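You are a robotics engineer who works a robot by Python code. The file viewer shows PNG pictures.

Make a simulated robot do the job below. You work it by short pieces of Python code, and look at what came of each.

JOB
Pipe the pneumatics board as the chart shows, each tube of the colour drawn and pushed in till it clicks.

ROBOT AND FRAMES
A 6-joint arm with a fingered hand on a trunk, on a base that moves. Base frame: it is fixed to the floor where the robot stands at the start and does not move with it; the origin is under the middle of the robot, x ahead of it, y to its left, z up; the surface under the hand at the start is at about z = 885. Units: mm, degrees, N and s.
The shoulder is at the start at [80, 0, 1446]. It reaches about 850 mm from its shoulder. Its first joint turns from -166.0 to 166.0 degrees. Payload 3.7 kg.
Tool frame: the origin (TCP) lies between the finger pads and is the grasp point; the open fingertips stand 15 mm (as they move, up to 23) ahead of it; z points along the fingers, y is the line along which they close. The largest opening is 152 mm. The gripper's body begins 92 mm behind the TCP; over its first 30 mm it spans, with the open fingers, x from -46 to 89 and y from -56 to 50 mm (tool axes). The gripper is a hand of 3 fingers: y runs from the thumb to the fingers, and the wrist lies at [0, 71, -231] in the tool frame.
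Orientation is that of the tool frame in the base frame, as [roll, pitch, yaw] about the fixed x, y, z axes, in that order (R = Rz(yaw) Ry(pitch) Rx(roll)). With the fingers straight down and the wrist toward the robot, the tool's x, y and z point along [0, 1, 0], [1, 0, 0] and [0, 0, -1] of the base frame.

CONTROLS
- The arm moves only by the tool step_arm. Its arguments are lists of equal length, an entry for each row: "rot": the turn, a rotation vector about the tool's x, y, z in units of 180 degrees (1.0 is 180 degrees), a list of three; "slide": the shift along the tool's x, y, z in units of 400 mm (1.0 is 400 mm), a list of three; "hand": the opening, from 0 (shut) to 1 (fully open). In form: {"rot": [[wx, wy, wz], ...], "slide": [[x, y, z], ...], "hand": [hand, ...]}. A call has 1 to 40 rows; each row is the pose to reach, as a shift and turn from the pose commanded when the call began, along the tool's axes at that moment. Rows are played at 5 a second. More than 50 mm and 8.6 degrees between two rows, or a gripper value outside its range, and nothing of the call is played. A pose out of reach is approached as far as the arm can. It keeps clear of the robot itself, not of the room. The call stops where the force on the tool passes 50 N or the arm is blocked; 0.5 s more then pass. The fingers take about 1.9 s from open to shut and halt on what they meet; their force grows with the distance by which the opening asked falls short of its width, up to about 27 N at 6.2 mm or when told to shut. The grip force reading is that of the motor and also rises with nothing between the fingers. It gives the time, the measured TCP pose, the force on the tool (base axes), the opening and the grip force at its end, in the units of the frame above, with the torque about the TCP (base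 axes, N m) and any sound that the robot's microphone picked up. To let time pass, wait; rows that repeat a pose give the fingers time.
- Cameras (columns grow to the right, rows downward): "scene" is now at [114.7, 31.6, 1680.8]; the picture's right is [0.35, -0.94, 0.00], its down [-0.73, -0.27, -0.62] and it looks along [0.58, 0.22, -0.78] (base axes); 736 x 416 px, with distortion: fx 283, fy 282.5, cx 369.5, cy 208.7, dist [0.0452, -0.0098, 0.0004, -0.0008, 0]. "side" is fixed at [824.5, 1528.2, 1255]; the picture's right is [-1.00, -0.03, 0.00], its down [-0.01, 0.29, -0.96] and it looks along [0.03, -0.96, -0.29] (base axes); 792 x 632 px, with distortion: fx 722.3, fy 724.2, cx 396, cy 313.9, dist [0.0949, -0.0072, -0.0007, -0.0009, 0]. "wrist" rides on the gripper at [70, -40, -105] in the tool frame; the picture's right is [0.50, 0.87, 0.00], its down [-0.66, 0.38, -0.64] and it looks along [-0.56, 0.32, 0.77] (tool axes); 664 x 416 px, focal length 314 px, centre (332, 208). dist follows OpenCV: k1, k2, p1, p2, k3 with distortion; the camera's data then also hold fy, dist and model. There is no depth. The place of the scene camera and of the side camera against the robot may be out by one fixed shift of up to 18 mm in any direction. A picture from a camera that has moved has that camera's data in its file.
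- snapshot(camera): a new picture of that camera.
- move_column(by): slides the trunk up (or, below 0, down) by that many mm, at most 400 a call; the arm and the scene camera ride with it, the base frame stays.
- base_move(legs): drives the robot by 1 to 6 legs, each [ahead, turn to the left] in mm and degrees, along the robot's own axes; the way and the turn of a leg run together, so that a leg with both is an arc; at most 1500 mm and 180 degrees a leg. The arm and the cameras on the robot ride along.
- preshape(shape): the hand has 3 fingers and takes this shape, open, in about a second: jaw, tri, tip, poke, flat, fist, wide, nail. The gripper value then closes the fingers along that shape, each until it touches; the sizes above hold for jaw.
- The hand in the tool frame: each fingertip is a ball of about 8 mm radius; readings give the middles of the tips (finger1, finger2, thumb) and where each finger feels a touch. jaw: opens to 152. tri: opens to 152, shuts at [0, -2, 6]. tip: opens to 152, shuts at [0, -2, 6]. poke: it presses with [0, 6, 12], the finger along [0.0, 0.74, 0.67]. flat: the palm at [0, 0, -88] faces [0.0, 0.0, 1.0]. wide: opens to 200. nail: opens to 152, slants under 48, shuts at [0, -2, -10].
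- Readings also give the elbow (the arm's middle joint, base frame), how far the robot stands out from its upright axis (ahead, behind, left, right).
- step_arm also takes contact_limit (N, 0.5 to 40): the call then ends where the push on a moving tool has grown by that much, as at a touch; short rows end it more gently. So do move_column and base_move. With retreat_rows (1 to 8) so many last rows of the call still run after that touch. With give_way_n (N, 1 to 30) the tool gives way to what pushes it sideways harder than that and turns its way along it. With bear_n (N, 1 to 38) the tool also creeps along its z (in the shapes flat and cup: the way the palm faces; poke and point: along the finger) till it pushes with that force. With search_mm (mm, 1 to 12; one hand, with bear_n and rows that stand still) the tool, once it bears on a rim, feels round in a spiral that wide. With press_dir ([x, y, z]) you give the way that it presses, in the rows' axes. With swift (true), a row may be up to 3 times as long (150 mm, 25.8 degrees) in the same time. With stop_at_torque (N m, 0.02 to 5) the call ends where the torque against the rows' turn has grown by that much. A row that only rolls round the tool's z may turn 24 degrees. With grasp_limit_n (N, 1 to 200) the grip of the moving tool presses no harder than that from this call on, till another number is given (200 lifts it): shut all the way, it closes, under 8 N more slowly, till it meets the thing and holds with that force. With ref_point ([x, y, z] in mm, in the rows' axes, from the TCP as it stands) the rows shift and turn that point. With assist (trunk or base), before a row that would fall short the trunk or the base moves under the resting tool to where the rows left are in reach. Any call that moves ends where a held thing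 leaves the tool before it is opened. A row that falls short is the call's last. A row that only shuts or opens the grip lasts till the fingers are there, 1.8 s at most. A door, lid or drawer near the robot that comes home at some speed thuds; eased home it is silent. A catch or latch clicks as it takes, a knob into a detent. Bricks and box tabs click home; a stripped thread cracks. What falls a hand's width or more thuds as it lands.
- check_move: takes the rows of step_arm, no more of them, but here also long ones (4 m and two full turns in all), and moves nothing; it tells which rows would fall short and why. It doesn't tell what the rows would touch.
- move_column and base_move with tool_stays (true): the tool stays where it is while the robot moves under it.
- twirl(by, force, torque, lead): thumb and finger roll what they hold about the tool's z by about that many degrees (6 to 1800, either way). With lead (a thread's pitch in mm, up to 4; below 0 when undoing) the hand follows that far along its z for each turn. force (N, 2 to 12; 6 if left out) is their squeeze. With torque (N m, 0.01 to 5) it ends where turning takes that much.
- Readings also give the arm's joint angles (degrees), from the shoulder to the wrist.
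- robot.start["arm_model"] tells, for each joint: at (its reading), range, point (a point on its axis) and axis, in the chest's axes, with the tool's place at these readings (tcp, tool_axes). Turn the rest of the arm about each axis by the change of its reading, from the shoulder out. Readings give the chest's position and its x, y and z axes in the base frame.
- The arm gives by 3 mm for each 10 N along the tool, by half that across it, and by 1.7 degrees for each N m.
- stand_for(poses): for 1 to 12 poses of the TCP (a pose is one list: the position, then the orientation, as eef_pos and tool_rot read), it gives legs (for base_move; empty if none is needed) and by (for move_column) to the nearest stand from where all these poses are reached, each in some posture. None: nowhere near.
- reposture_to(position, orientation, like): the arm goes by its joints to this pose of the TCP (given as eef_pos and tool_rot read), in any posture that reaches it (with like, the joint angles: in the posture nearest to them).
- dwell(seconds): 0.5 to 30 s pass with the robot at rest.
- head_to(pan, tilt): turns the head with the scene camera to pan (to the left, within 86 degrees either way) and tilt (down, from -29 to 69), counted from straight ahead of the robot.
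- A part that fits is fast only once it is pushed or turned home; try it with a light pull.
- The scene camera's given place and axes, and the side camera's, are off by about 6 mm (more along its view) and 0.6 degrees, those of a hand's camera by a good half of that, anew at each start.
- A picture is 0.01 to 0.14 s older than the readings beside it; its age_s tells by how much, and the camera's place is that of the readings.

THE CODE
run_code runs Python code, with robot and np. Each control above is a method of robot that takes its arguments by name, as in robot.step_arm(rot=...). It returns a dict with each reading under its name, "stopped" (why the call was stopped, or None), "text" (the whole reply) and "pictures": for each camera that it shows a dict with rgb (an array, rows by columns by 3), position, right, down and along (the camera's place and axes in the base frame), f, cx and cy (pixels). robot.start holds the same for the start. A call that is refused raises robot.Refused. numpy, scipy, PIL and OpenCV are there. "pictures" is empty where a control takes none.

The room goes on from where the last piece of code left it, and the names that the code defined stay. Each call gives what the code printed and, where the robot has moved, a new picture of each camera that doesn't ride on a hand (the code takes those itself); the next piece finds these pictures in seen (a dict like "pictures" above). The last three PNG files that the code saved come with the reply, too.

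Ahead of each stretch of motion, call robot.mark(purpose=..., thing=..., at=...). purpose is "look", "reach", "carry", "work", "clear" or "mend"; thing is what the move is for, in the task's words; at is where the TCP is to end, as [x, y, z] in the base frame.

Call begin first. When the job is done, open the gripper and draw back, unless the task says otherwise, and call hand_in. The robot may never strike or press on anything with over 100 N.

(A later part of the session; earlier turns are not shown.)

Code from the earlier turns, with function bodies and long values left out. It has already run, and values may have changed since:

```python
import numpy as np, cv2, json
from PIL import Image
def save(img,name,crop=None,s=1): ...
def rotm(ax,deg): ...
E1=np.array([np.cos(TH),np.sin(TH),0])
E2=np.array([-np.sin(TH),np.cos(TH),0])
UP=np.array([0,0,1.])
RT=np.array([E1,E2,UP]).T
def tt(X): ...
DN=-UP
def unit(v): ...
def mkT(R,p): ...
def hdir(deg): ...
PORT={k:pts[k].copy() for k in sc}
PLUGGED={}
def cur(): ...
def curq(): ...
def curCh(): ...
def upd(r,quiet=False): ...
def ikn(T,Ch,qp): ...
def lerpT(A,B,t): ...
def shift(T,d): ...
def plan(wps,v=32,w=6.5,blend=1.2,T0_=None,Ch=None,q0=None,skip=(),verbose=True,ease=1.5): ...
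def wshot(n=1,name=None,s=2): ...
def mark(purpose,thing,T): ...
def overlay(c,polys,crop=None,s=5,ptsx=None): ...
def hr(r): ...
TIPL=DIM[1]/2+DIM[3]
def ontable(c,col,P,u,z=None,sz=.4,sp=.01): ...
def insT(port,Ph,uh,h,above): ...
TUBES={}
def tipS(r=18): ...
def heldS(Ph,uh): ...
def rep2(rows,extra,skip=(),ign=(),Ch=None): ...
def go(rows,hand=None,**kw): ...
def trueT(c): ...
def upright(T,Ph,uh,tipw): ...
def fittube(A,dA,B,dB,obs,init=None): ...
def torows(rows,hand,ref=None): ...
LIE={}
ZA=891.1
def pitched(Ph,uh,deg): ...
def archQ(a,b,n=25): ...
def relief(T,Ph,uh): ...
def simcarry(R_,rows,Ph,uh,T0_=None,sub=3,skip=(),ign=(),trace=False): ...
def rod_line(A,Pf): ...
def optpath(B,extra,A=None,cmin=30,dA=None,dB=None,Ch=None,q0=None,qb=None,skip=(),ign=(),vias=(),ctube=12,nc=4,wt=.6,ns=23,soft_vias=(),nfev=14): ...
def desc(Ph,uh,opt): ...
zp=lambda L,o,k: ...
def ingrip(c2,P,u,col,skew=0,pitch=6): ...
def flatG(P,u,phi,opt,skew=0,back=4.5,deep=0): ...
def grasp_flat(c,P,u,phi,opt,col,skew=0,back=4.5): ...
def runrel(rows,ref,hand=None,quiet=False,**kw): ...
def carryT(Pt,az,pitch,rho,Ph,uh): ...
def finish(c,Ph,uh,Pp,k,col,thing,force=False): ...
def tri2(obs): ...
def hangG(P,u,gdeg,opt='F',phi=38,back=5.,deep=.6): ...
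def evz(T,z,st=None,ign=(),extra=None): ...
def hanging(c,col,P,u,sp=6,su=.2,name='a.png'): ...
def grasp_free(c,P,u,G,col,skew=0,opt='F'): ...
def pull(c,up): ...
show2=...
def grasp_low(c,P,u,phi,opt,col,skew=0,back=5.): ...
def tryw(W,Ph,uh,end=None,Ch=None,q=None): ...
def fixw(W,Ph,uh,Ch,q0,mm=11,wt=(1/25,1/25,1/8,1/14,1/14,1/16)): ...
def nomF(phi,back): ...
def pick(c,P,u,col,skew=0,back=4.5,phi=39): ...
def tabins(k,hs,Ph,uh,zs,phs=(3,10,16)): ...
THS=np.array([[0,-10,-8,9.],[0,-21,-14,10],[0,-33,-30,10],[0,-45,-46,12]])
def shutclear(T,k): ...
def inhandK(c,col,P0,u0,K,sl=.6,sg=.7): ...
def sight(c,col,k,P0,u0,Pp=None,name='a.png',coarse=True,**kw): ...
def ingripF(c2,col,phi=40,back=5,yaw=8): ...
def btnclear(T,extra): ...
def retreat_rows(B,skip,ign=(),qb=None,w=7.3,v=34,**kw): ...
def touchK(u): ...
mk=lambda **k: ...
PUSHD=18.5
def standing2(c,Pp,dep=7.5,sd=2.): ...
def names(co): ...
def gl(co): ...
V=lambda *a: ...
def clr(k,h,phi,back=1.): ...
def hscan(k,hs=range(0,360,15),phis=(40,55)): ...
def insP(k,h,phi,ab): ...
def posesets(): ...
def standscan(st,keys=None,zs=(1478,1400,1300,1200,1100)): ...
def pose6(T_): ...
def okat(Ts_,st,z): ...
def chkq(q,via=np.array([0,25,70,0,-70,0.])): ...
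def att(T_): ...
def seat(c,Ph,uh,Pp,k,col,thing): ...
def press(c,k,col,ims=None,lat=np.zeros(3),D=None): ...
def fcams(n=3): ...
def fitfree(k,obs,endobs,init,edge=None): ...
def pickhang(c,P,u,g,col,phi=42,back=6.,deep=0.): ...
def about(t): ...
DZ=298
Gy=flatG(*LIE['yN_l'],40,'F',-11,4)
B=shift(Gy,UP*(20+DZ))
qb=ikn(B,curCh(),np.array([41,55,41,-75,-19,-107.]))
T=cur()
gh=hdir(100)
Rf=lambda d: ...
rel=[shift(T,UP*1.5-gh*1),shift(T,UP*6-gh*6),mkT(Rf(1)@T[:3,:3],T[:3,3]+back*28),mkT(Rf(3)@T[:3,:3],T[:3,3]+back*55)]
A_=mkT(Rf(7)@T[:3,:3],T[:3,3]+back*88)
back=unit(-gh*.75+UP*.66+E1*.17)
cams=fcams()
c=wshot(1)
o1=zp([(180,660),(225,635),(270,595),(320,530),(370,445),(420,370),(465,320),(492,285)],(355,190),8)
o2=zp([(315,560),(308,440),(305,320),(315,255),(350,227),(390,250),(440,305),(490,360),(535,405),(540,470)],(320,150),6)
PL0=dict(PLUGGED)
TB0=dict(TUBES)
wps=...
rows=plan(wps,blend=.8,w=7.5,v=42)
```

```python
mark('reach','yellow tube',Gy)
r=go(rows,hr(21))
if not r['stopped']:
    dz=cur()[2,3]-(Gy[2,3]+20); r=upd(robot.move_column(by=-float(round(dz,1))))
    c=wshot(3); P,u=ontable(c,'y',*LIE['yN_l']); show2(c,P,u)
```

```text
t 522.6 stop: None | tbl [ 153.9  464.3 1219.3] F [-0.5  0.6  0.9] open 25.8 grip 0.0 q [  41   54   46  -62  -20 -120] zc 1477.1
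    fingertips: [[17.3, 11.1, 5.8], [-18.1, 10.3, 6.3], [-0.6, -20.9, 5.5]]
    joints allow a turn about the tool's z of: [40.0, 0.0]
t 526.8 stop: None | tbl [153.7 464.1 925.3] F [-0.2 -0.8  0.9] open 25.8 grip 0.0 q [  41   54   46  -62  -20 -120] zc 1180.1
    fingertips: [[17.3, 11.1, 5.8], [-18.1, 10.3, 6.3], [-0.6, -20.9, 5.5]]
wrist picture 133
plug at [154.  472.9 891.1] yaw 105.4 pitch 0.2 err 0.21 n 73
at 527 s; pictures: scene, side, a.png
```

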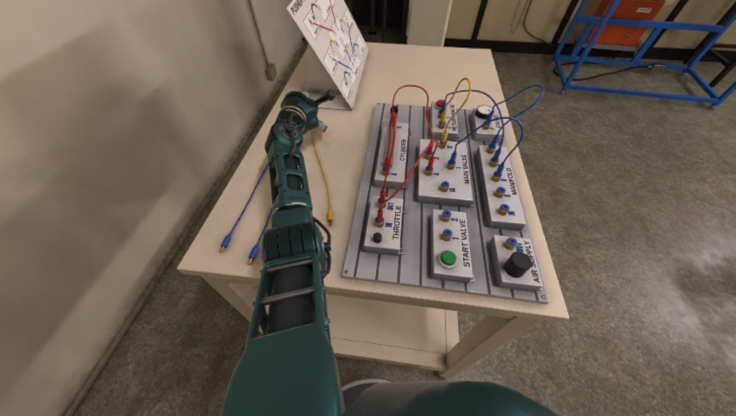

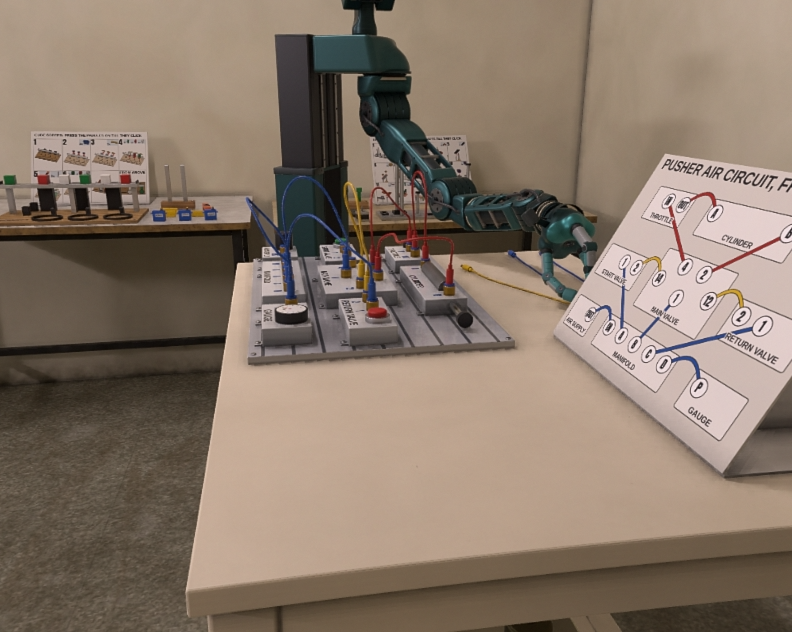

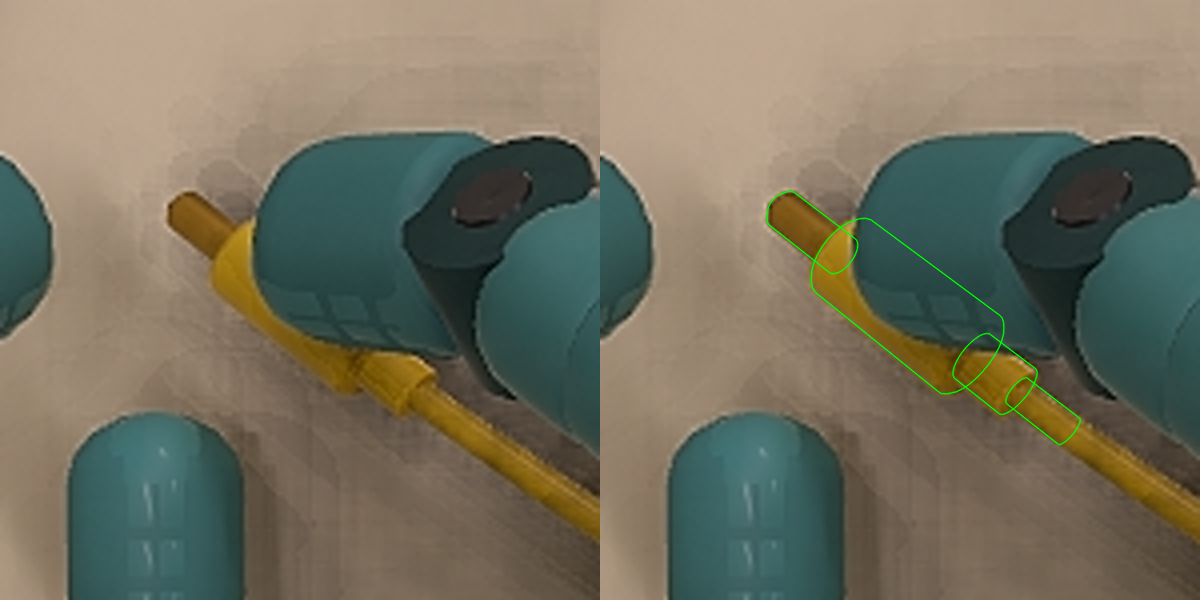

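```python
c,Ph,uh=pick(c,P,u,'y',skew=-11,back=3.5,phi=40)
```

```text
('m20 c16 t104', [42, 55, 40, -74, -17, -107])
t 529.2 stop: None | tbl [155.5 466.5 901.7] F [1.  0.8 2.4] open 15.5 grip 27.4 q [  42   54   40  -76  -17 -104] zc 1180.1
    mean force: [-0.07, 0.76, 2.78]
    fingertips: [[9.3, 5.8, 2.6], [-9.5, 6.1, 4.2], [-0.5, -0.2, -2.9]]
    touch: [[6.4, 6.6, 4.4], [-4.9, 5.7, 4.9], -]
    joints allow a turn about the tool's z of: [30.0, 0.0]
wrist picture 134
in hand P [ 1.1  4.  10.1] u [-0.056, -0.619, 0.784] phi 38.4 tip [ -0.3 -11.3  29.4] err 0.11 n 50 [0.3 0.2 0.5 0.7 0.6]
in hand P [ 1.   4.1 10.3] u [-0.053, -0.622, 0.781] tip [ -0.4 -11.2  29.6] err 0.09 n 50 [0.3 0.2 0.5 0.7 0.6]
skew 3.1 phi 38.5 lat -1.3 back 2.8 deep 3.0
at 529 s; pictures: scene, side, a.png
```

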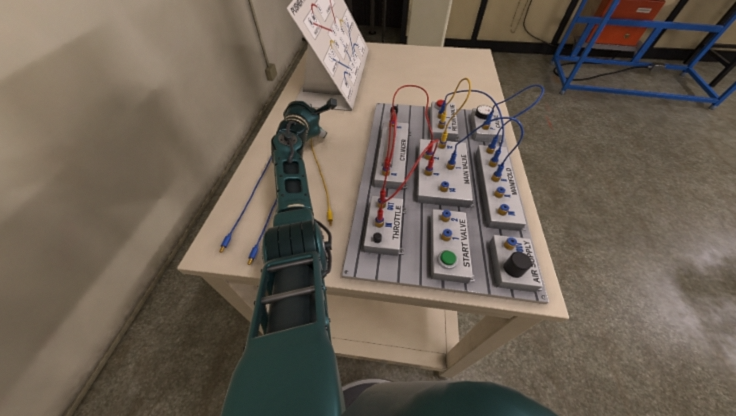

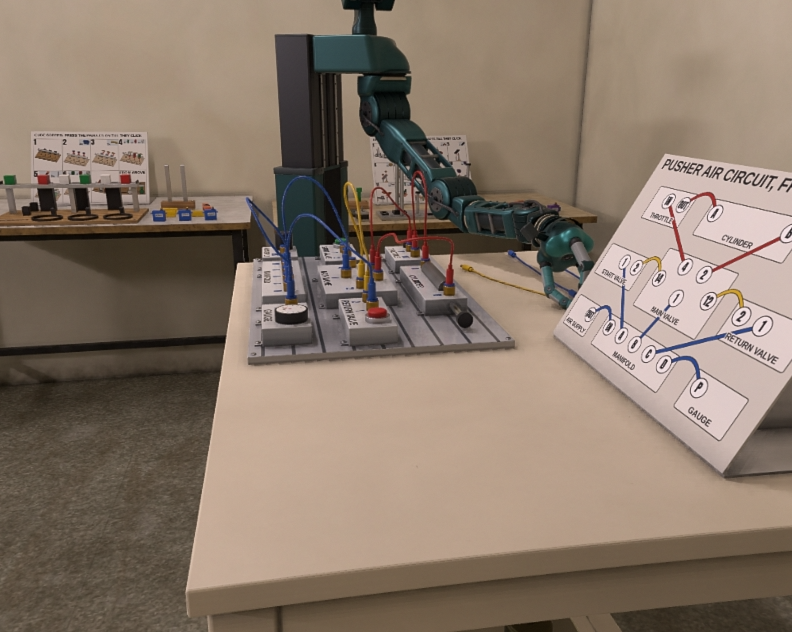

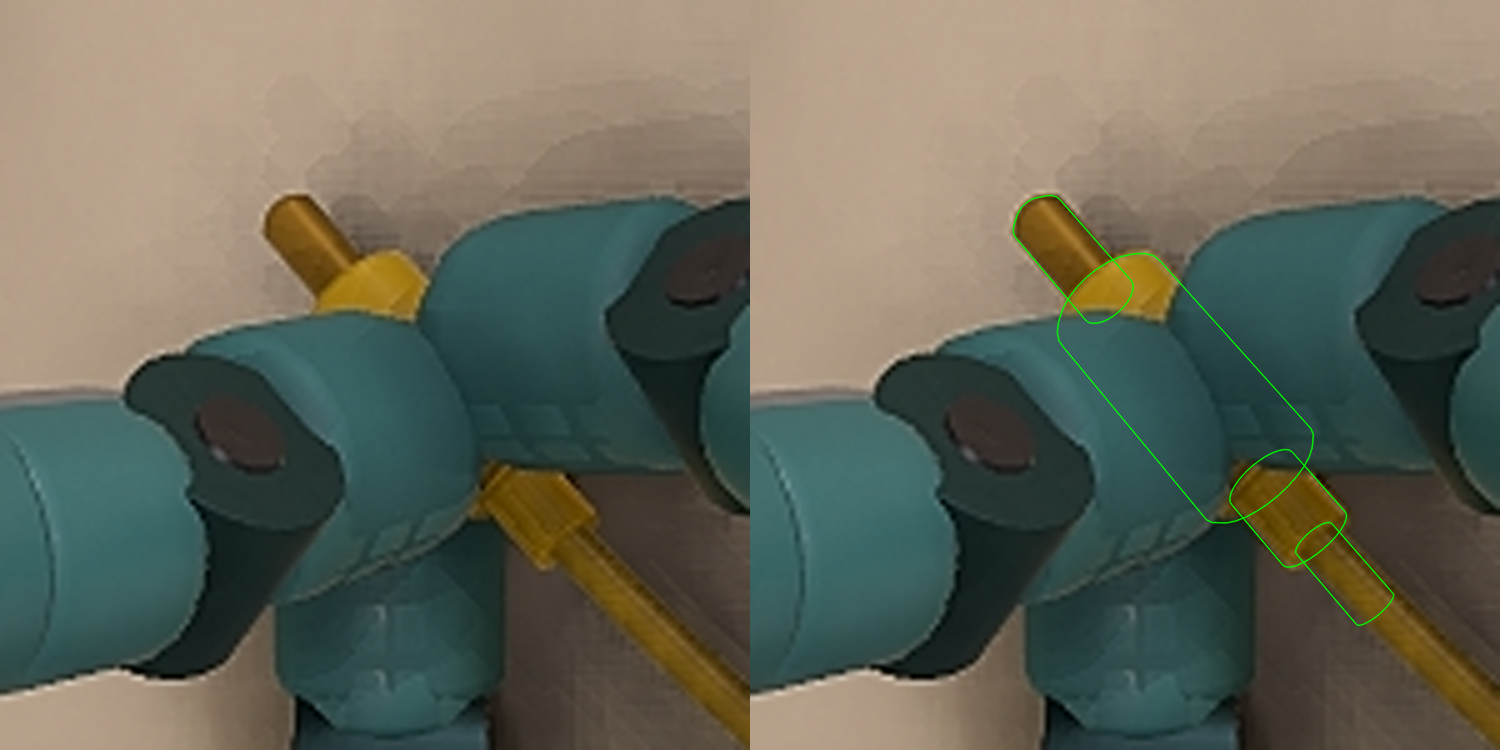

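```python
DZ=297; ChL=shift(curCh(),UP*DZ); TL=shift(cur(),UP*DZ)
Ph1,uh1=pitched(Ph,uh,5)
tabins('S2',(150,160,170,180),Ph,uh,(1477,),phs=(2,6,12))
B=insT(PORT['S2'],Ph1,uh1,162,11)
W=[((205,350,1215),275,3,-35),((270,170,1210),268,12,-78),((345,55,1160),260,32,-88),((455,50,1085),253,55,-90),((505,115,1020),252,76,-90)]
W=fixw(W,Ph1,uh1,ChL,curq(),mm=9)
Ts_=tryw(W,Ph1,uh1,end=B,Ch=ChL)
rowsL=plan([(T_,'J') for T_ in Ts_]+[B],T0_=TL,Ch=ChL,v=36,w=6.5,skip=('S2',)); rep2(rowsL,heldS(Ph1,uh1),('S2',))
Rr=rod_line(relief(cur(),Ph,uh)[0],V(270,159,ZA))
Rr=simcarry(Rr,[shift(cur(),UP*DZ*t) for t in np.linspace(0,1,13)[1:]]+rowsL,Ph1,uh1,trace=True,skip=('S2',)); print([tt(x).round().astype(int).tolist() for x in Rr.X[::3]],tt(Rr.X[-1]))
print([tt(X_[-1]).round().astype(int).tolist() for X_ in Rr.tr[12::2]])
```

```text
S2 150 ['c11(10) t83', 'c8(10) t87', 'c4(10) t91'] [(1477, 13)]
S2 160 ['c11(10) t90', 'c8(10) t93', 'c4(10) t95'] [(1477, 16)]
S2 170 ['c11(10) t78', 'c8(10) t79', 'c4(10) t81'] [(1477, 2)]
S2 180 ['c11(10) t62', 'c8(10) t62', 'c4(10) t64'] [(1477, -99)]
((205.0, 350.0, 1215.0), 275.0, 3.0, -35.0) ([51, 30, 97, -9, -45, -134], 38)
((270.0, 170.0, 1210.0), 268.0, 12.0, -78.0) ([64, -2, 135, 3, -58, -100], 12)
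((350.0, 66.0, 1159.0), 270.0, 23.0, -94.0) ([97, -18, 138, 38, -67, -116], 9)
((455.0, 50.0, 1085.0), 253.0, 55.0, -90.0) ([104, -3, 131, 17, -100, -106], 15)
((505.0, 115.0, 1020.0), 252.0, 76.0, -90.0) ([99, 18, 96, 7, -104, -103], 11)
end ([95, 35, 58, 3, -97, -101], 18)
rows 32 min margin 9@18 min clear 36@31 max dq 13 max step [35.5  7.1] end q [  95   35   58    3  -97 -101]
 path [[157, 466, 1199], [209, 432, 1207], [222, 327, 1215], [263, 225, 1204], [325, 125, 1179], [395, 62, 1128], [471, 57, 1077], [522, 135, 1004]]
 clear [108, 116, 132, 149, 166, 187, 209, 234, 242, 231, 221, 204, 192, 184, 177, 167, 164, 170, 163, 157, 140, 127, 122, 123, 113, 92, 67, 49, 36, 34, 30, 29]
 free end [[274, 148, 891], [263, 176, 891], [237, 233, 893], [198, 322, 899], [200, 320, 900], [219, 257, 904], [242, 177, 900], [278, 76, 899], [283, 70, 895], [286, 70, 894], [290, 74, 891]]
[[520, 160, 997], [510, 150, 1024], [488, 130, 1032], [466, 110, 1022], [445, 95, 1003], [426, 84, 979], [407, 76, 956], [384, 71, 934], [358, 70, 915], [329, 71, 902], [290, 75, 891]] [277.2  76.3 887.5]
[[200, 317, 888], [200, 317, 888], [200, 317, 887], [200, 317, 888], [218, 257, 891], [222, 243, 888], [241, 179, 888], [266, 98, 894], [276, 80, 887], [276, 80, 888], [277, 78, 887], [277, 78, 887], [278, 77, 887], [278, 77, 887], [278, 77, 887], [277, 77, 887]]
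at 529 s; pictures: none, as the robot has not moved
```

```python
W=[((215,345,1240),280,3,-35),((300,160,1245),298,10,-75),((375,10,1205),305,22,-90,2),((440,0,1125),290,42,-90),((492,70,1050),268,64,-90),((514,135,1008),256,82,-92)]
W=[((215,345,1240),280,3,-35),((300,160,1245),298,10,-75),((375,10,1205),305,22,-90),((440,0,1125),290,42,-90),((492,70,1050),268,64,-90),((514,135,1008),256,82,-92)]
B=insT(PORT['S2'],Ph1,uh1,158,11)
W=fixw(W,Ph1,uh1,ChL,curq(),mm=9,wt=(1/15,1/6,1/6,1/14,1/14,1/16))
Ts_=tryw(W,Ph1,uh1,end=B,Ch=ChL)
rowsL=plan([(T_,'J') for T_ in Ts_]+[B],T0_=TL,Ch=ChL,v=36,w=7,skip=('S2',)); rep2(rowsL,heldS(Ph1,uh1),('S2',))
Rr=rod_line(relief(cur(),Ph,uh)[0],V(270,159,ZA))
Rr=simcarry(Rr,[shift(cur(),UP*DZ*t) for t in np.linspace(0,1,13)[1:]]+rowsL,Ph1,uh1,skip=('S2',)); print([tt(x).round().astype(int).tolist() for x in Rr.X[::3]],tt(Rr.X[-1]))
print([tt(X_[-1]).round().astype(int).tolist() for X_ in Rr.tr[12::2]])
```

```text
((215.0, 345.0, 1240.0), 280.0, 3.0, -35.0) ([55, 32, 100, 3, -49, -143], 29)
((300.0, 160.0, 1245.0), 298.0, 10.0, -75.0) ([85, 15, 120, 53, -77, -136], 27)
((375.0, 10.0, 1205.0), 305.0, 22.0, -90.0) ([111, 7, 126, 69, -105, -134], 10)
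((440.0, 0.0, 1125.0), 288.0, 38.0, -91.0) ([119, 3, 124, 51, -106, -138], 9)
((492.0, 70.0, 1050.0), 268.0, 64.0, -90.0) ([105, 12, 108, 18, -104, -121], 11)
((514.0, 135.0, 1008.0), 256.0, 82.0, -92.0) ([97, 26, 81, 5, -103, -104], 12)
end ([95, 33, 62, 3, -99, -97], 16)
rows 34 min margin 9@22 min clear 36@33 max dq 12 max step [35.9  7. ] end q [ 95  33  62   3 -99 -97]
 path [[157, 466, 1199], [224, 436, 1217], [235, 331, 1242], [295, 223, 1236], [352, 100, 1226], [411, 12, 1176], [472, 30, 1097], [512, 95, 1037], [529, 156, 984]]
 clear [109, 118, 137, 159, 179, 200, 224, 250, 259, 247, 239, 233, 230, 224, 221, 214, 210, 210, 201, 192, 181, 167, 158, 148, 132, 115, 99, 83, 67, 53, 41, 36, 30, 29]
[[520, 160, 997], [514, 142, 1019], [505, 112, 1016], [500, 86, 999], [497, 64, 976], [495, 44, 951], [494, 25, 924], [494, 8, 897], [493, -6, 868], [493, -15, 837], [493, -26, 797]] [492.5 -29.6 784.9]
[[200, 317, 888], [197, 330, 888], [209, 355, 888], [227, 317, 905], [240, 260, 918], [274, 212, 913], [310, 154, 920], [341, 91, 929], [380, 32, 917], [414, -30, 906], [440, -69, 880], [463, -84, 843], [480, -69, 820], [488, -41, 797], [493, -7, 781], [493, -19, 781], [492, -28, 784]]
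at 529 s; pictures: none, as the robot has not moved
```

```python
W=[((195,345,1245),280,3,-35),((255,165,1272),302,8,-75),((345,15,1238),312,18,-90),((435,-5,1135),292,40,-90),((490,70,1050),266,64,-90),((514,135,1008),255,82,-93)]
W=fixw(W,Ph1,uh1,ChL,curq(),mm=9,wt=(1/6,1/6,1/6,1/14,1/14,1/16))
Ts_=tryw(W,Ph1,uh1,end=B,Ch=ChL)
rowsL=plan([(T_,'J') for T_ in Ts_]+[B],T0_=TL,Ch=ChL,v=36,w=7,skip=('S2',)); rep2(rowsL,heldS(Ph1,uh1),('S2',))
Rr=rod_line(relief(cur(),Ph,uh)[0],V(270,159,ZA))
Rr=simcarry(Rr,[shift(cur(),UP*DZ*t) for t in np.linspace(0,1,13)[1:]]+rowsL,Ph1,uh1,skip=('S2',)); print([tt(x).round().astype(int).tolist() for x in Rr.X[::3]],tt(Rr.X[-1]))
print([tt(X_[-1]).round().astype(int).tolist() for X_ in Rr.tr[12::2]])
```

```text
((195.0, 345.0, 1245.0), 280.0, 3.0, -35.0) ([52, 33, 99, -1, -50, -141], 31)
((255.0, 165.0, 1272.0), 302.0, 8.0, -75.0) ([78, 18, 121, 52, -76, -132], 26)
((345.0, 15.0, 1238.0), 312.0, 18.0, -90.0) ([105, 10, 127, 74, -104, -130], 11)
((435.0, -5.0, 1135.0), 289.0, 35.0, -91.0) ([120, 2, 125, 54, -106, -138], 9)
((490.0, 70.0, 1050.0), 266.0, 64.0, -90.0) ([105, 11, 109, 18, -104, -119], 11)
((514.0, 135.0, 1008.0), 255.0, 82.0, -93.0) ([97, 25, 82, 6, -104, -102], 11)
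end ([95, 33, 62, 3, -99, -97], 16)
rows 35 min margin 9@23 min clear 36@34 max dq 12 max step [39.5  7.7] end q [ 95  33  62   3 -99 -97]
 path [[157, 466, 1199], [215, 409, 1230], [236, 283, 1249], [295, 132, 1263], [388, 17, 1205], [470, 30, 1099], [517, 112, 1026]]
 clear [109, 118, 137, 159, 178, 199, 223, 248, 269, 266, 260, 252, 248, 242, 236, 227, 219, 218, 222, 214, 197, 184, 170, 160, 149, 135, 118, 102, 86, 69, 54, 41, 36, 30, 29]
[[520, 160, 997], [514, 142, 1019], [505, 113, 1016], [499, 86, 998], [496, 64, 975], [493, 44, 950], [492, 25, 924], [490, 8, 897], [489, -6, 868], [488, -16, 837], [488, -26, 798]] [487.4 -29.8 785. ]
[[200, 318, 888], [195, 336, 888], [204, 360, 893], [211, 312, 912], [219, 257, 925], [246, 211, 929], [275, 156, 943], [305, 95, 954], [349, 39, 943], [390, -22, 934], [423, -58, 904], [452, -80, 862], [471, -80, 833], [480, -57, 812], [486, -27, 788], [488, -11, 780], [488, -25, 783], [487, -29, 784]]
at 529 s; pictures: none, as the robot has not moved
```

```python
mark('carry','yellow tube, to start valve 2',B)
r=upd(robot.move_column(by=float(round(1477-curCh()[2,3],1))))
if r['gripper_force']>20 and r['touch'][0] is not None:
    c=wshot(1); Ph,uh=ingripF(c,'y',44,4)
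    print('start offset',(cur()[:3,3]-TL[:3,3]).round(1))
    Ph1,uh1=pitched(Ph,uh,1); B=insT(PORT['S2'],Ph1,uh1,158,11); Ts_=[carryT(*w,Ph1,uh1) for w in W]
    rows=plan([(T_,'J') for T_ in Ts_]+[B],v=36,w=7,skip=('S2',)); cm=rep2(rows,heldS(Ph1,uh1),('S2',))
    if cm>15 and 35<np.degrees(np.arccos(uh[2]))<56:
        r=go(rows,0); c=wshot(3,'b.png'); Ph,uh,Pp=sight(c,'y','S2',Ph1,uh1)
```

```text
t 533.4 stop: None | tbl [ 153.8  467.2 1197.4] F [ 0.3  0.  -1.3] open 14.7 grip 27.0 q [  42   54   40  -77  -17 -103] zc 1478.3
    fingertips: [[9.3, 5.8, 2.6], [-9.5, 6.1, 4.2], [-0.5, -0.2, -2.9]]
    touch: [[5.1, 7.5, 3.9], [-5.4, 6.2, 3.7], -]
wrist picture 135
in hand P [1.4 3.9 9.9] u [-0.051, -0.631, 0.774] phi 39.3 tip [  0.1 -11.7  28.9] err 0.11 n 50 [0.3 0.2 0.5 0.7 0.6]
in hand P [ 0.9  4.2 10.7] u [-0.047, -0.636, 0.77] tip [ -0.3 -11.5  29.7] err 0.11 n 49 [0.3 0.2 0.5 0.7 0.6]
skew 2.7 phi 39.6 lat -1.2 back 3.2 deep 2.6
start offset [-1.8  0.4 -1.3]
rows 35 min margin 11@23 min clear 38@34 max dq 14 max step [39.5  7.5] end q [  94   32   64    0 -100  -97]
 path [[155, 467, 1198], [212, 403, 1231], [240, 280, 1249], [299, 129, 1262], [391, 17, 1203], [471, 29, 1099], [518, 113, 1025]]
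 clear [105, 114, 133, 154, 175, 201, 227, 253, 271, 263, 259, 252, 246, 242, 236, 227, 221, 221, 227, 215, 199, 186, 174, 165, 154, 136, 119, 102, 85, 67, 53, 41, 36, 30, 29]
t 541.0 stop: None | tbl [531.7 156.2 984.8] F [-0.4 -0.2  0. ] open 14.9 grip 26.8 q [  94   33   64    0 -100  -97] zc 1478.3
    fingertips: [[8.6, 4.5, 3.0], [-8.1, 5.3, 4.8], [-0.5, -0.2, -2.9]]
    touch: [[5.1, 6.6, 6.5], [-5.6, 6.2, 6.7], -]
    joints allow a turn about the tool's z of: [50.0, -70.0]
wrist picture 136
in hand P [ 1.3  3.7 11.1] u [-0.039, -0.731, 0.681] phi 47.0 tip [  0.3 -14.4  27.9] err 0.13 n 54 [0.3 0.2 0.5 0.8 0.6]
in hand P [ 0.6  4.2 12.2] u [-0.019, -0.753, 0.658] tip [  0.1 -14.4  28.4] err 0.14 n 55 [0.3 0.2 0.5 0.9 0.7]
skew 1.1 phi 48.8 lat -0.7 back 4.5 deep 0.9
port [519.8 158.3 941.9] map [520.2 159.8 942.7] err 0.12 n 133 | tip-port [ 3.9 -1.7 10.6] tilt [ 7.  -5.1]
at 541 s; pictures: scene, side, b.png, a.png
```

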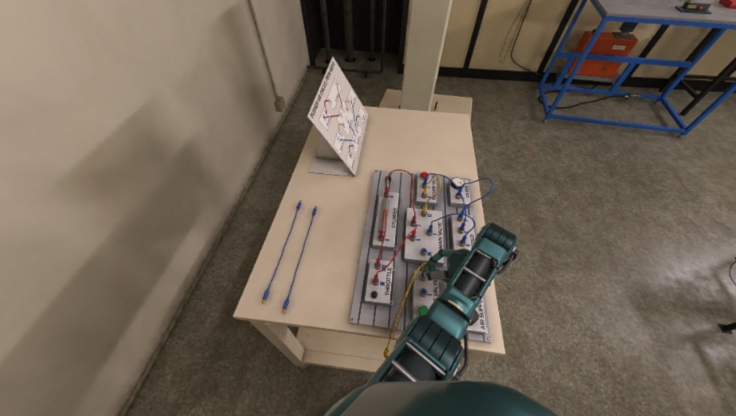

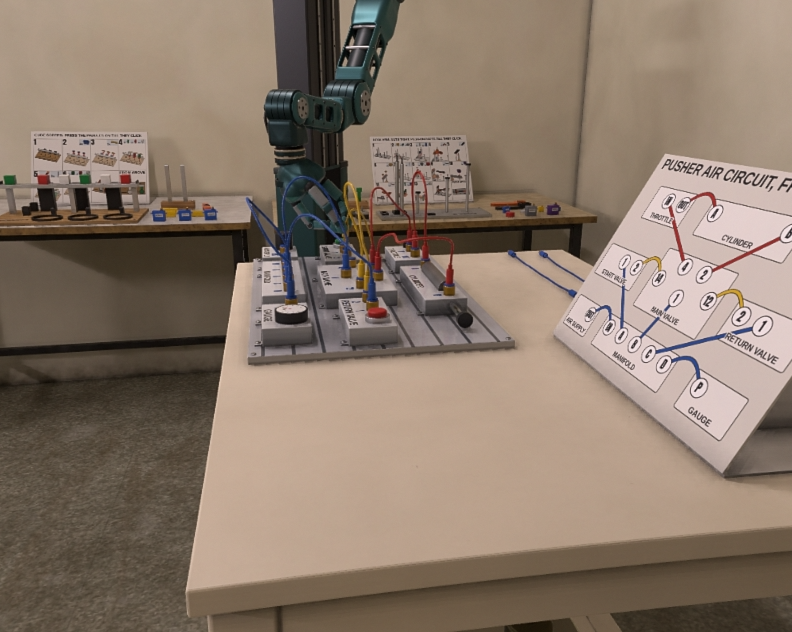

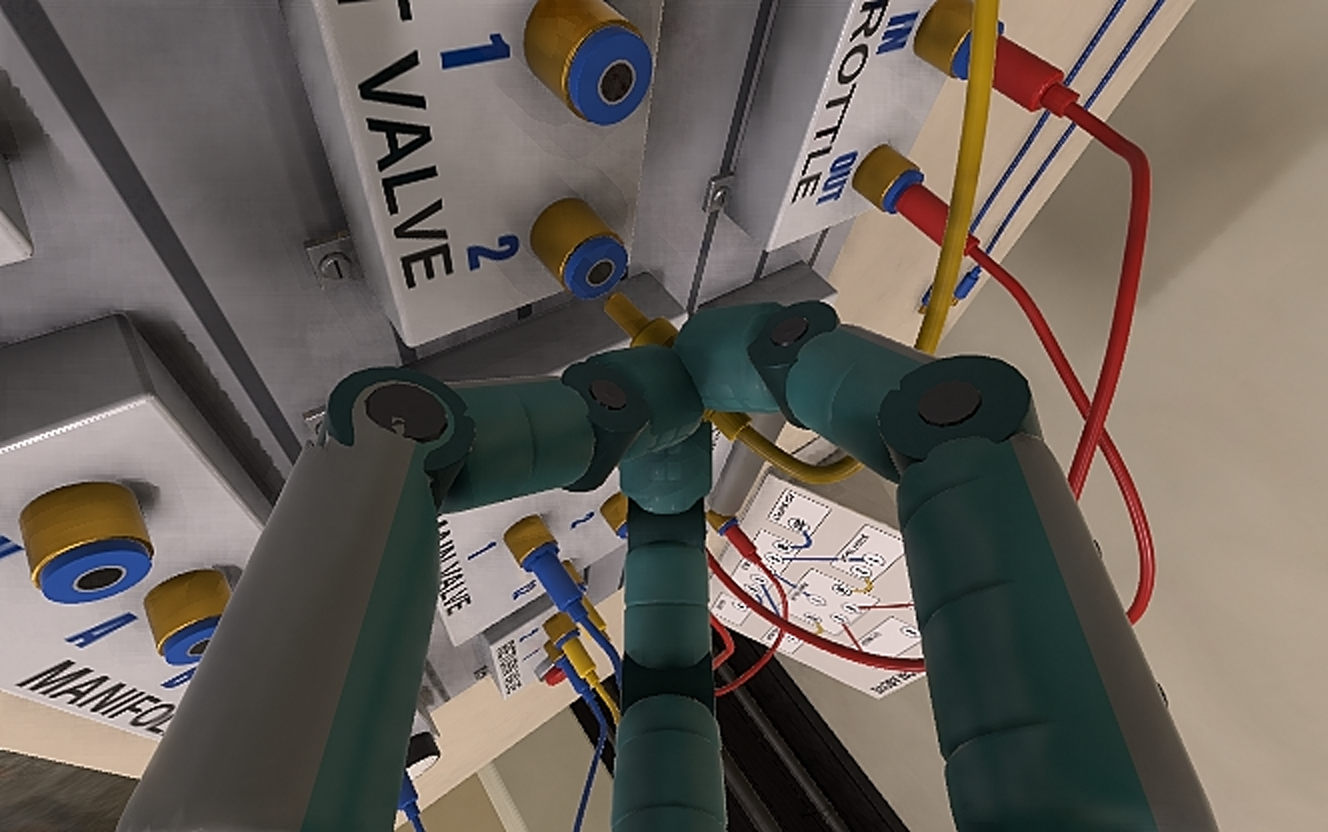

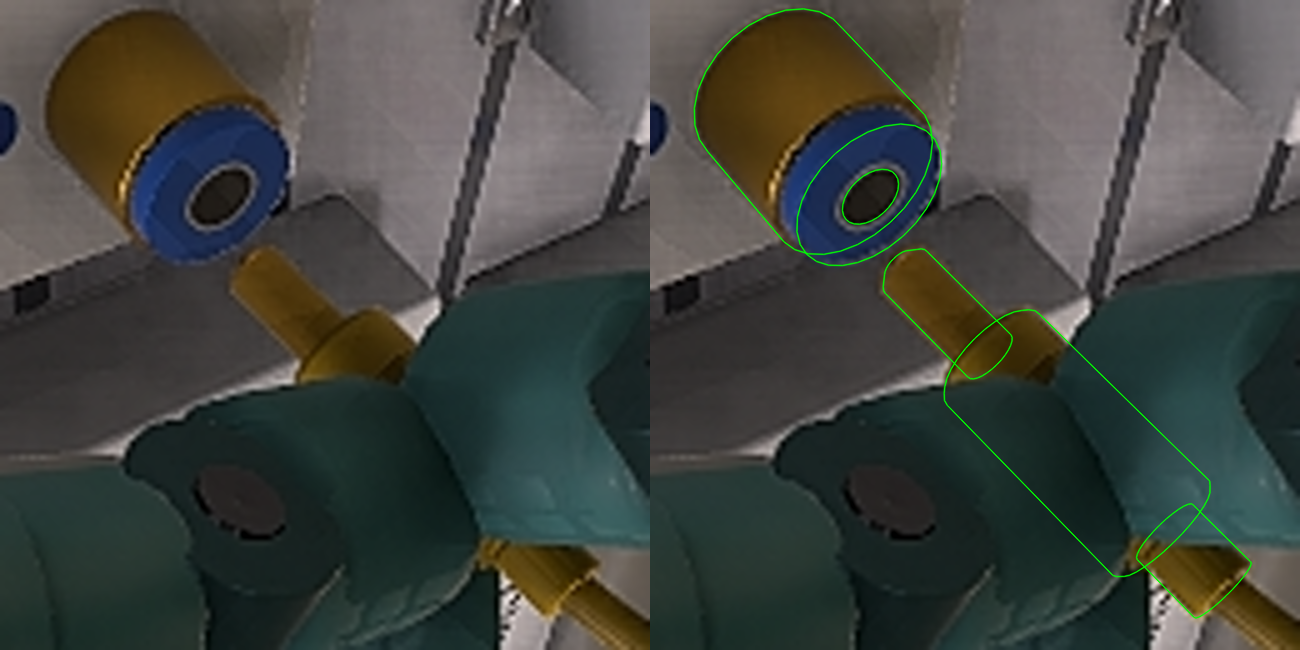

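```python
print(shutclear(insT(PORT['S2'],Ph,uh,158,-18),'S2'),btnclear(insT(PORT['S2'],Ph,uh,158,-18),THS))
c,Ph,uh,Pp,ok=finish(c,Ph,uh,Pp,'S2','y','yellow tube into start valve 2')
```

```text
shut c13(46) thumb [18.0, 13.0, 15.0, 22.0] t99 53.32356681660401
t 542.1 stop: None | tbl [530.1 156.5 975.9] F [ 0.  -0.9 -0.2] open 14.9 grip 27.2 q [  98   33   59    9  -94 -101] zc 1478.3
    fingertips: [[8.6, 4.5, 3.0], [-8.1, 5.3, 4.8], [-0.5, -0.2, -2.9]]
    touch: [[6.0, 6.2, 5.7], [-4.7, 6.2, 5.8], -]
    joints allow a turn about the tool's z of: [40.0, -70.0]
wrist picture 137
in hand P [ 1.4  3.7 11. ] u [-0.036, -0.736, 0.676] tip [  0.5 -14.5  27.7] err 0.14 n 53 [0.3 0.2 0.5 0.8 0.7]
skew 2.0 phi 47.5 lat -1.6 back 4.1 deep 2.3
port [518.  159.4 942.8] map [520.2 159.8 942.7] err 0.64 n 45 | tip-port [ 3.2 -0.7  3.1] tilt [-1.1  1.6]
CHECK
at 542 s; pictures: scene, side, a.png
```

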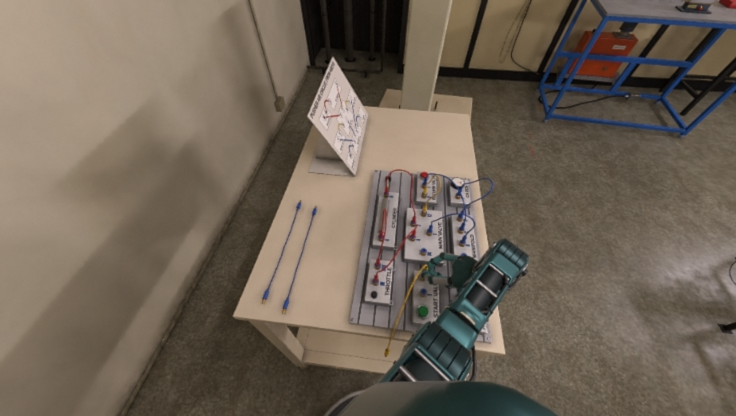

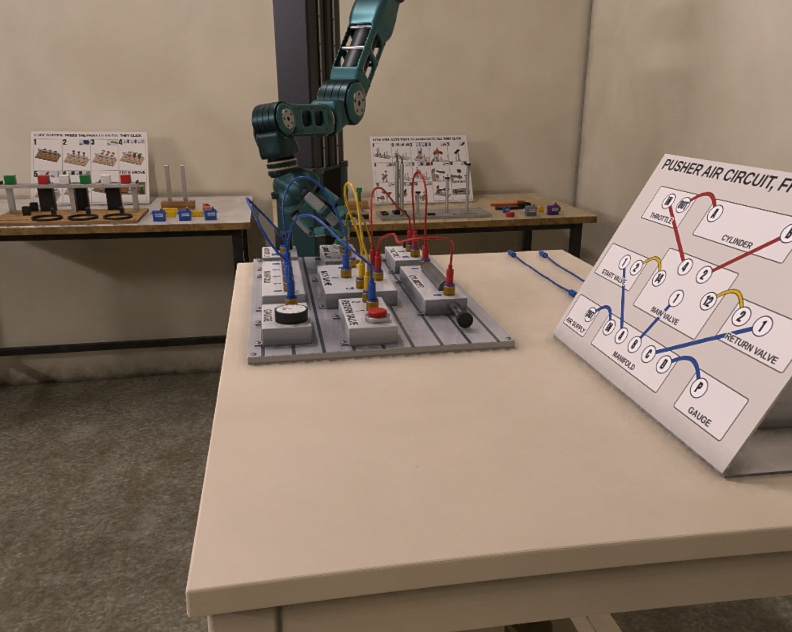

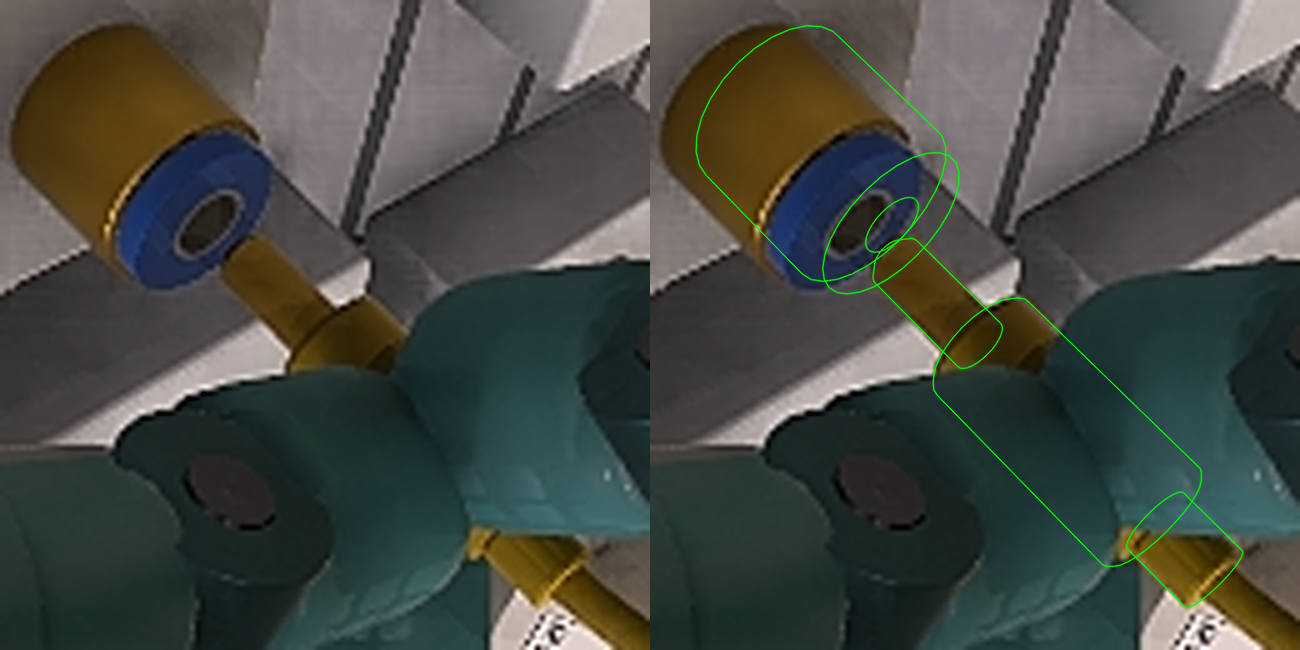

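```python
Ph,uh,Pp=sight(c,'y','S2',Ph,uh,Pp=None,coarse=False); print(Ph,uh)
```

```text
in hand P [ 1.4  3.7 11. ] u [-0.036, -0.736, 0.676] tip [  0.5 -14.5  27.7] err 0.14 n 53 [0.3 0.2 0.5 0.8 0.7]
skew 2.1 phi 47.4 lat -1.7 back 4.1 deep 2.3
port [521.2 158.7 941.3] map [520.2 159.8 942.7] err 0.14 n 129 | tip-port [-0.  -0.   4.6] tilt [-1.1  1.7]
[ 1.4  3.7 11. ] [-0.  -0.7  0.7]
at 542 s; pictures: a.png
```

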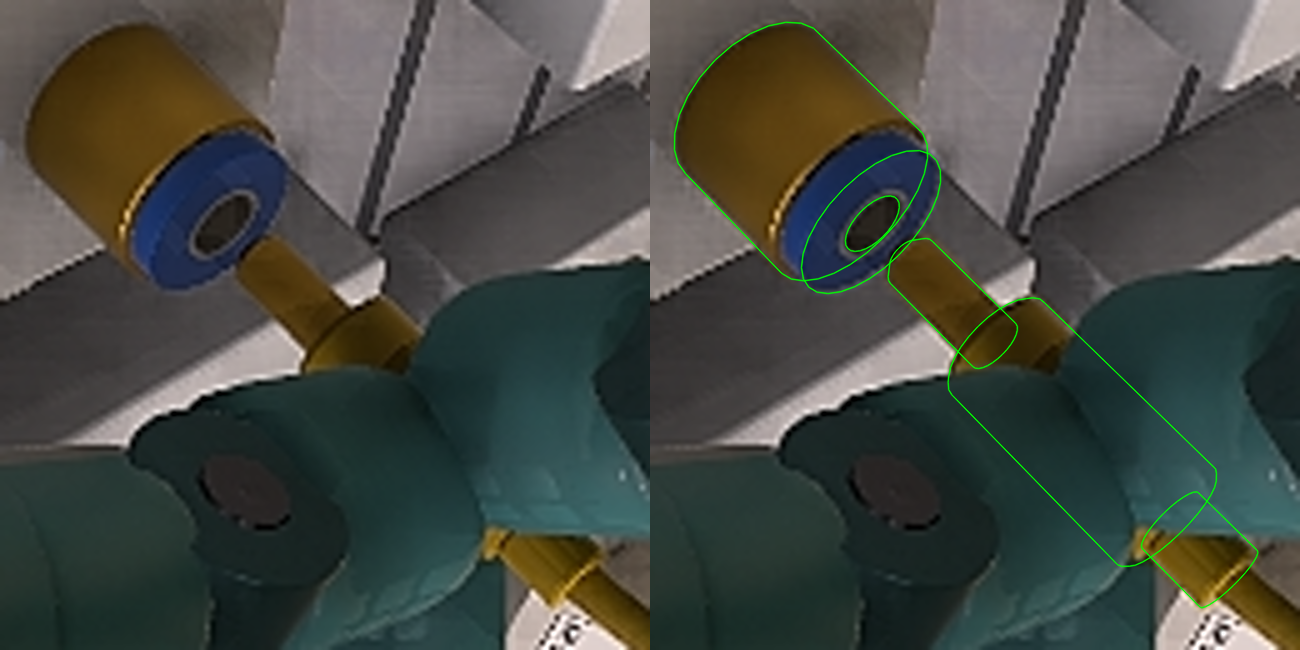

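```python
Ph=np.array([1.1,3.9,11.5]); uh=unit(np.array([-.03,-.742,.67]))
c,ok=seat(c,Ph,uh,Pp,'S2','y','yellow tube into start valve 2'); print(ok)
```

```text
t 544.4 stop: stopped in row 9: the force on the tool changed by as much as was asked; the commanded pose now lies on the row's line, as far along as the tool got | tbl [531.2 155.4 965. ] F [ 0.4 -0.2 -0.9] open 14.8 grip 26.6 q [  98   34   55    8  -92 -100] zc 1478.3
    fingertips: [[8.6, 4.5, 3.0], [-8.1, 5.3, 4.8], [-0.5, -0.2, -2.9]]
    touch: [[5.2, 7.1, 5.7], [-4.8, 5.8, 6.0], -]
    joints allow a turn about the tool's z of: [30.0, -70.0]
    stopped in row 9: the force on the tool changed by as much as was asked; the commanded pose now lies on the row's line, as far along as the tool got
wrist picture 138
stem depth about 5.1
standing plug [524.  154.8 963.6] tilt [-1.6  1.4] depth 3.5 err 0.26 n 39
t 545.8 stop: stopped in row 4: the held thing left the tool; the commanded pose is now the measured one | tbl [532.3 156.4 956.4] F [-2.6 -4.   3.1] open 14.1 grip 27.4 q [  98   34   51    9  -88 -102] zc 1478.1
    fingertips: [[10.1, 6.6, 2.8], [-9.9, 6.4, 3.6], [-0.5, -0.2, -2.9]]
    touch: [[5.9, 7.2, 9.3], [-4.0, 7.2, 8.2], -]
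    joints allow a turn about the tool's z of: [20.0, -70.0]
    heard: snap
    stopped in row 4: the held thing left the tool; the commanded pose is now the measured one
wrist picture 139
moved [  1.8   0.1 -10.4]
t 546.9 stop: None | tbl [530.7 157.3 964.5] F [-1.8 -2.6 -3.9] open 13.6 grip 27.2 q [  98   34   54    8  -91 -101] zc 1478.5
    fingertips: [[10.1, 6.6, 2.8], [-9.4, 4.7, 4.0], [-0.5, -0.2, -2.9]]
    touch: [[5.4, 6.9, 7.6], [-5.0, 6.1, 8.7], -]
    joints allow a turn about the tool's z of: [30.0, -70.0]
wrist picture 140
moved [-3.3  1.8  9. ]
True
at 547 s; pictures: scene, side, b.png
```

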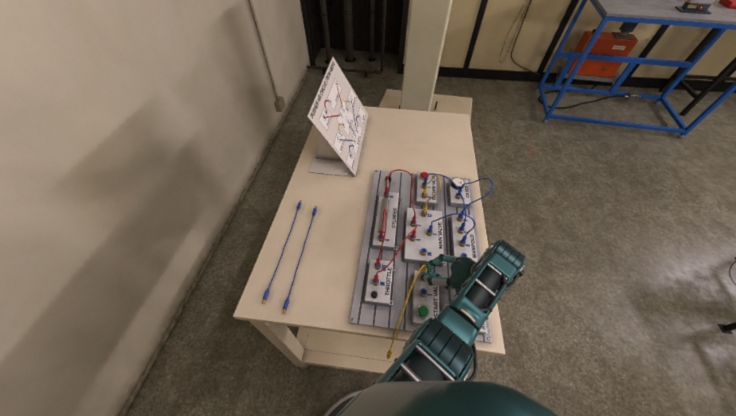

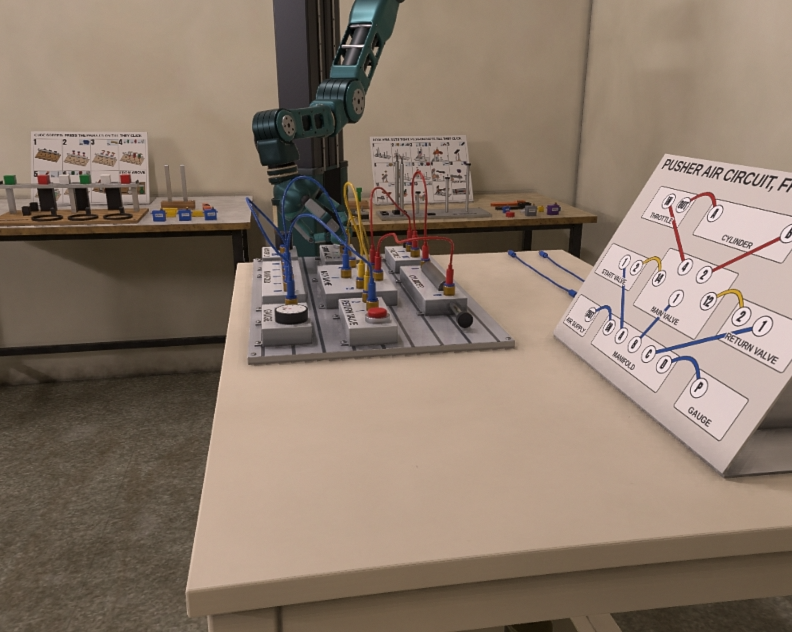

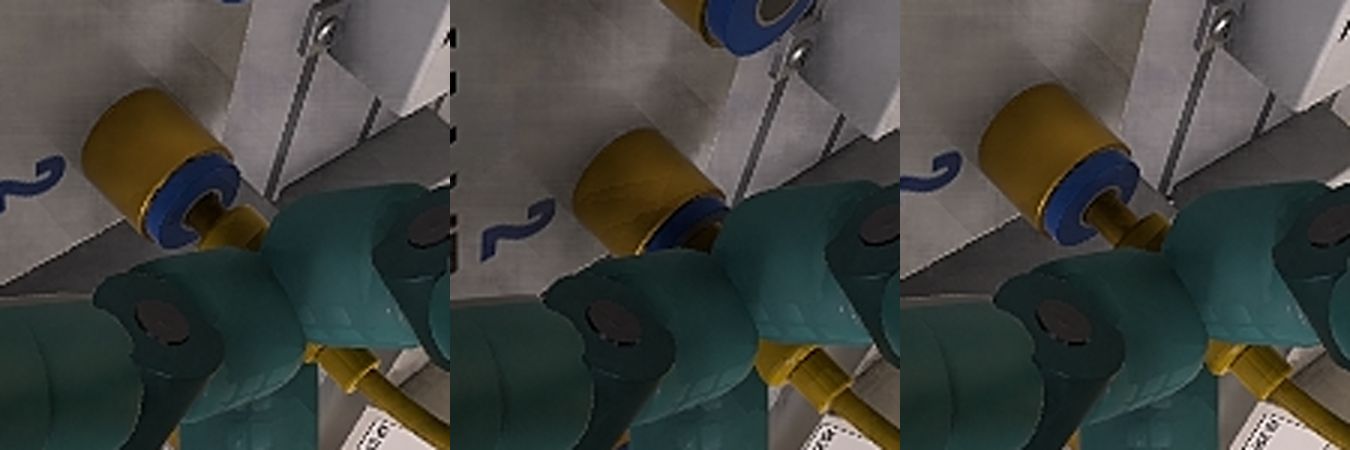

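```python
del PLUGGED['S2']
c=wshot(4)
Ph,uh,Pp=sight(c,'y','S2',*nomF(48,1.5),Pp=None)
Ps,us=standing2(c,Pp,4.); Tc=trueT(c); desc(Tc[:3,:3].T@(Ps-Tc[:3,3]),Tc[:3,:3].T@us,'F')
```

```text
wrist picture 141
in hand P [ 0.8  6.9 11.5] u [-0.051, -0.678, 0.733] phi 42.8 tip [-0.5 -9.8 29.6] err 0.37 n 53 [0.3 0.3 0.5 0.9 0.7]
in hand P [ 1.   6.8 11.2] u [-0.058, -0.671, 0.739] tip [-0.4 -9.7 29.5] err 0.37 n 52 [0.3 0.3 0.5 0.9 0.7]
skew 3.3 phi 42.2 lat -1.4 back 1.9 deep 0.2
port [521.3 160.5 941.6] map [520.2 159.8 942.7] err 0.12 n 104 | tip-port [-2.8  4.2 -3. ] tilt [-5.2  4.7]
standing plug [521.2 162.2 962.9] tilt [ 0.8 -3.9] depth 3.3 err 0.19 n 46
skew -2.1 phi 51.3 lat -1.0 back 2.2 deep 0.4
at 549 s; pictures: a.png
```

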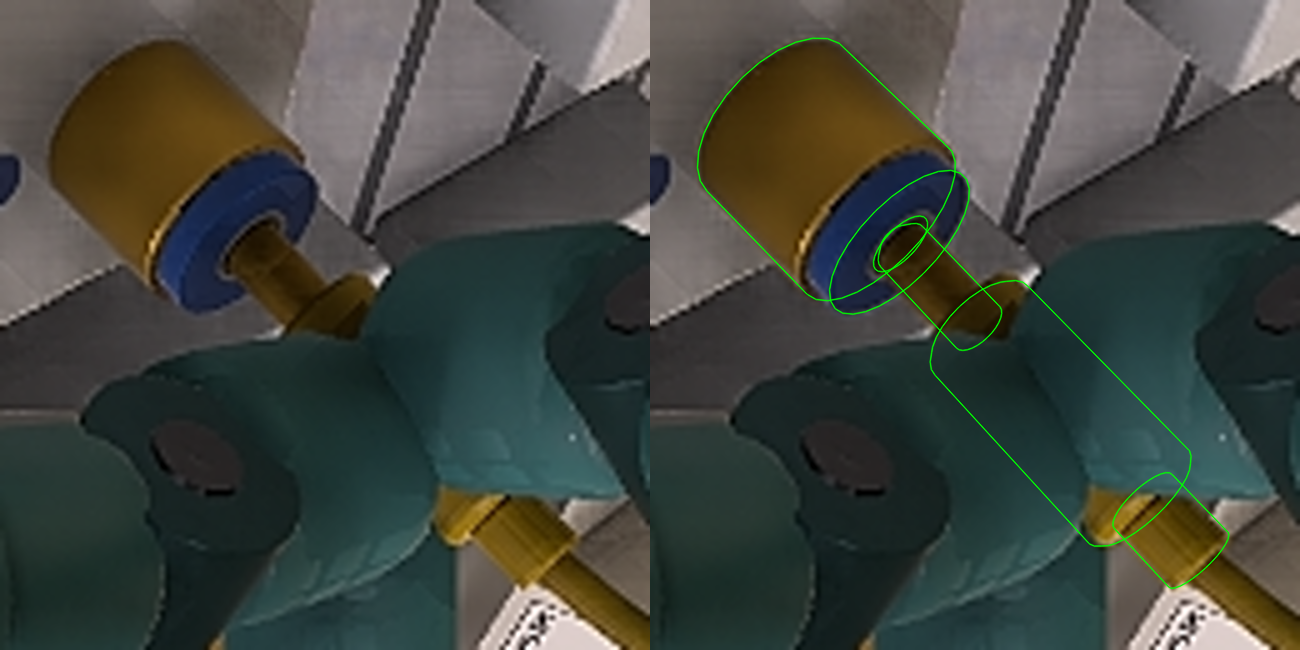

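```python
def press(c,k,col,ims=None,lat=np.zeros(3),D=None):
    ims=[] if ims is None else ims; ok=False; D=PUSHD if D is None else D
    Tc=trueT(c); z0=Tc[2,3]; r=runrel(([shift(Tc,lat)] if np.linalg.norm(lat)>.8 else [])+[shift(Tc,DN*z+lat) for z in (7,14,D-.8,D)],Tc,0)
    c=wshot(1); print('moved',(trueT(c)[:3,3]-Tc[:3,3])@RT); ims.append(overlay(c,[],(250,90,400,240),3))
    if 'snap' in r['text'] or 'click' in r['text']:
        Fz=r['ft_force'][2]; defl=D-(z0-trueT(c)[2,3]); up=min(defl+4.5,max(Fz,0)/1.4+3.5)
        if r['stopped']: up=max(Fz,0)/2+3
        z1=trueT(c)[2,3]; c,r=pull(c,up+1); ims.append(overlay(c,[],(250,90,400,240),3)); ok=trueT(c)[2,3]-z1<4
        if ok: PLUGGED[k]=col
    Image.fromarray(np.concatenate(ims,1)).save('b.png'); return c,ok
Ph,uh=Tc[:3,:3].T@(Ps-Tc[:3,3]),Tc[:3,:3].T@us
tip=Ps+us*TIPL; Bu=upright(Tc,Ph,uh,np.r_[Pp[:2],Pp[2]+2.5]); print((Bu[:3,3]-Tc[:3,3])@RT)
mark('mend','yellow tube at start valve 2: lift clear and press again',Bu)
# the arm still pulls up with about 4 N, so its commanded pose lies about 2 mm above the tool
ref=shift(Tc,UP*1.8+E1*.3+E2*.4)
r=runrel([lerpT(Tc,Bu,.55),Bu,Bu],ref,0)
c=wshot(3); Ph,uh,Pp=sight(c,'y','S2',Ph,uh,Pp=None,coarse=False)
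```

```text
[ 0.2 -1.8  5.4]
t 550.0 stop: None | tbl [532.1 157.  969.7] F [-0.5  0.7  0.3] open 13.5 grip 26.7 q [  99   31   59   11  -91 -102] zc 1479.3
    fingertips: [[10.1, 6.6, 2.8], [-9.4, 4.7, 4.0], [-0.5, -0.2, -2.9]]
    touch: [[6.0, 7.3, 7.7], [-5.0, 6.1, 8.6], -]
    joints allow a turn about the tool's z of: [40.0, -60.0]
    heard: pop
wrist picture 142
in hand P [ 1.   6.4 10.9] u [0.021, -0.814, 0.581] tip [  1.5 -13.7  25.2] err 0.16 n 61 [0.3 0.2 0.4 1.1 0.9]
skew -1.2 phi 54.5 lat -0.9 back 2.1 deep 0.2
port [521.1 159.9 942.2] map [520.2 159.8 942.7] err 0.09 n 111 | tip-port [ 2.1 -0.4  0.3] tilt [ 3.4 -0.8]
at 550 s; pictures: scene, side, a.png
```

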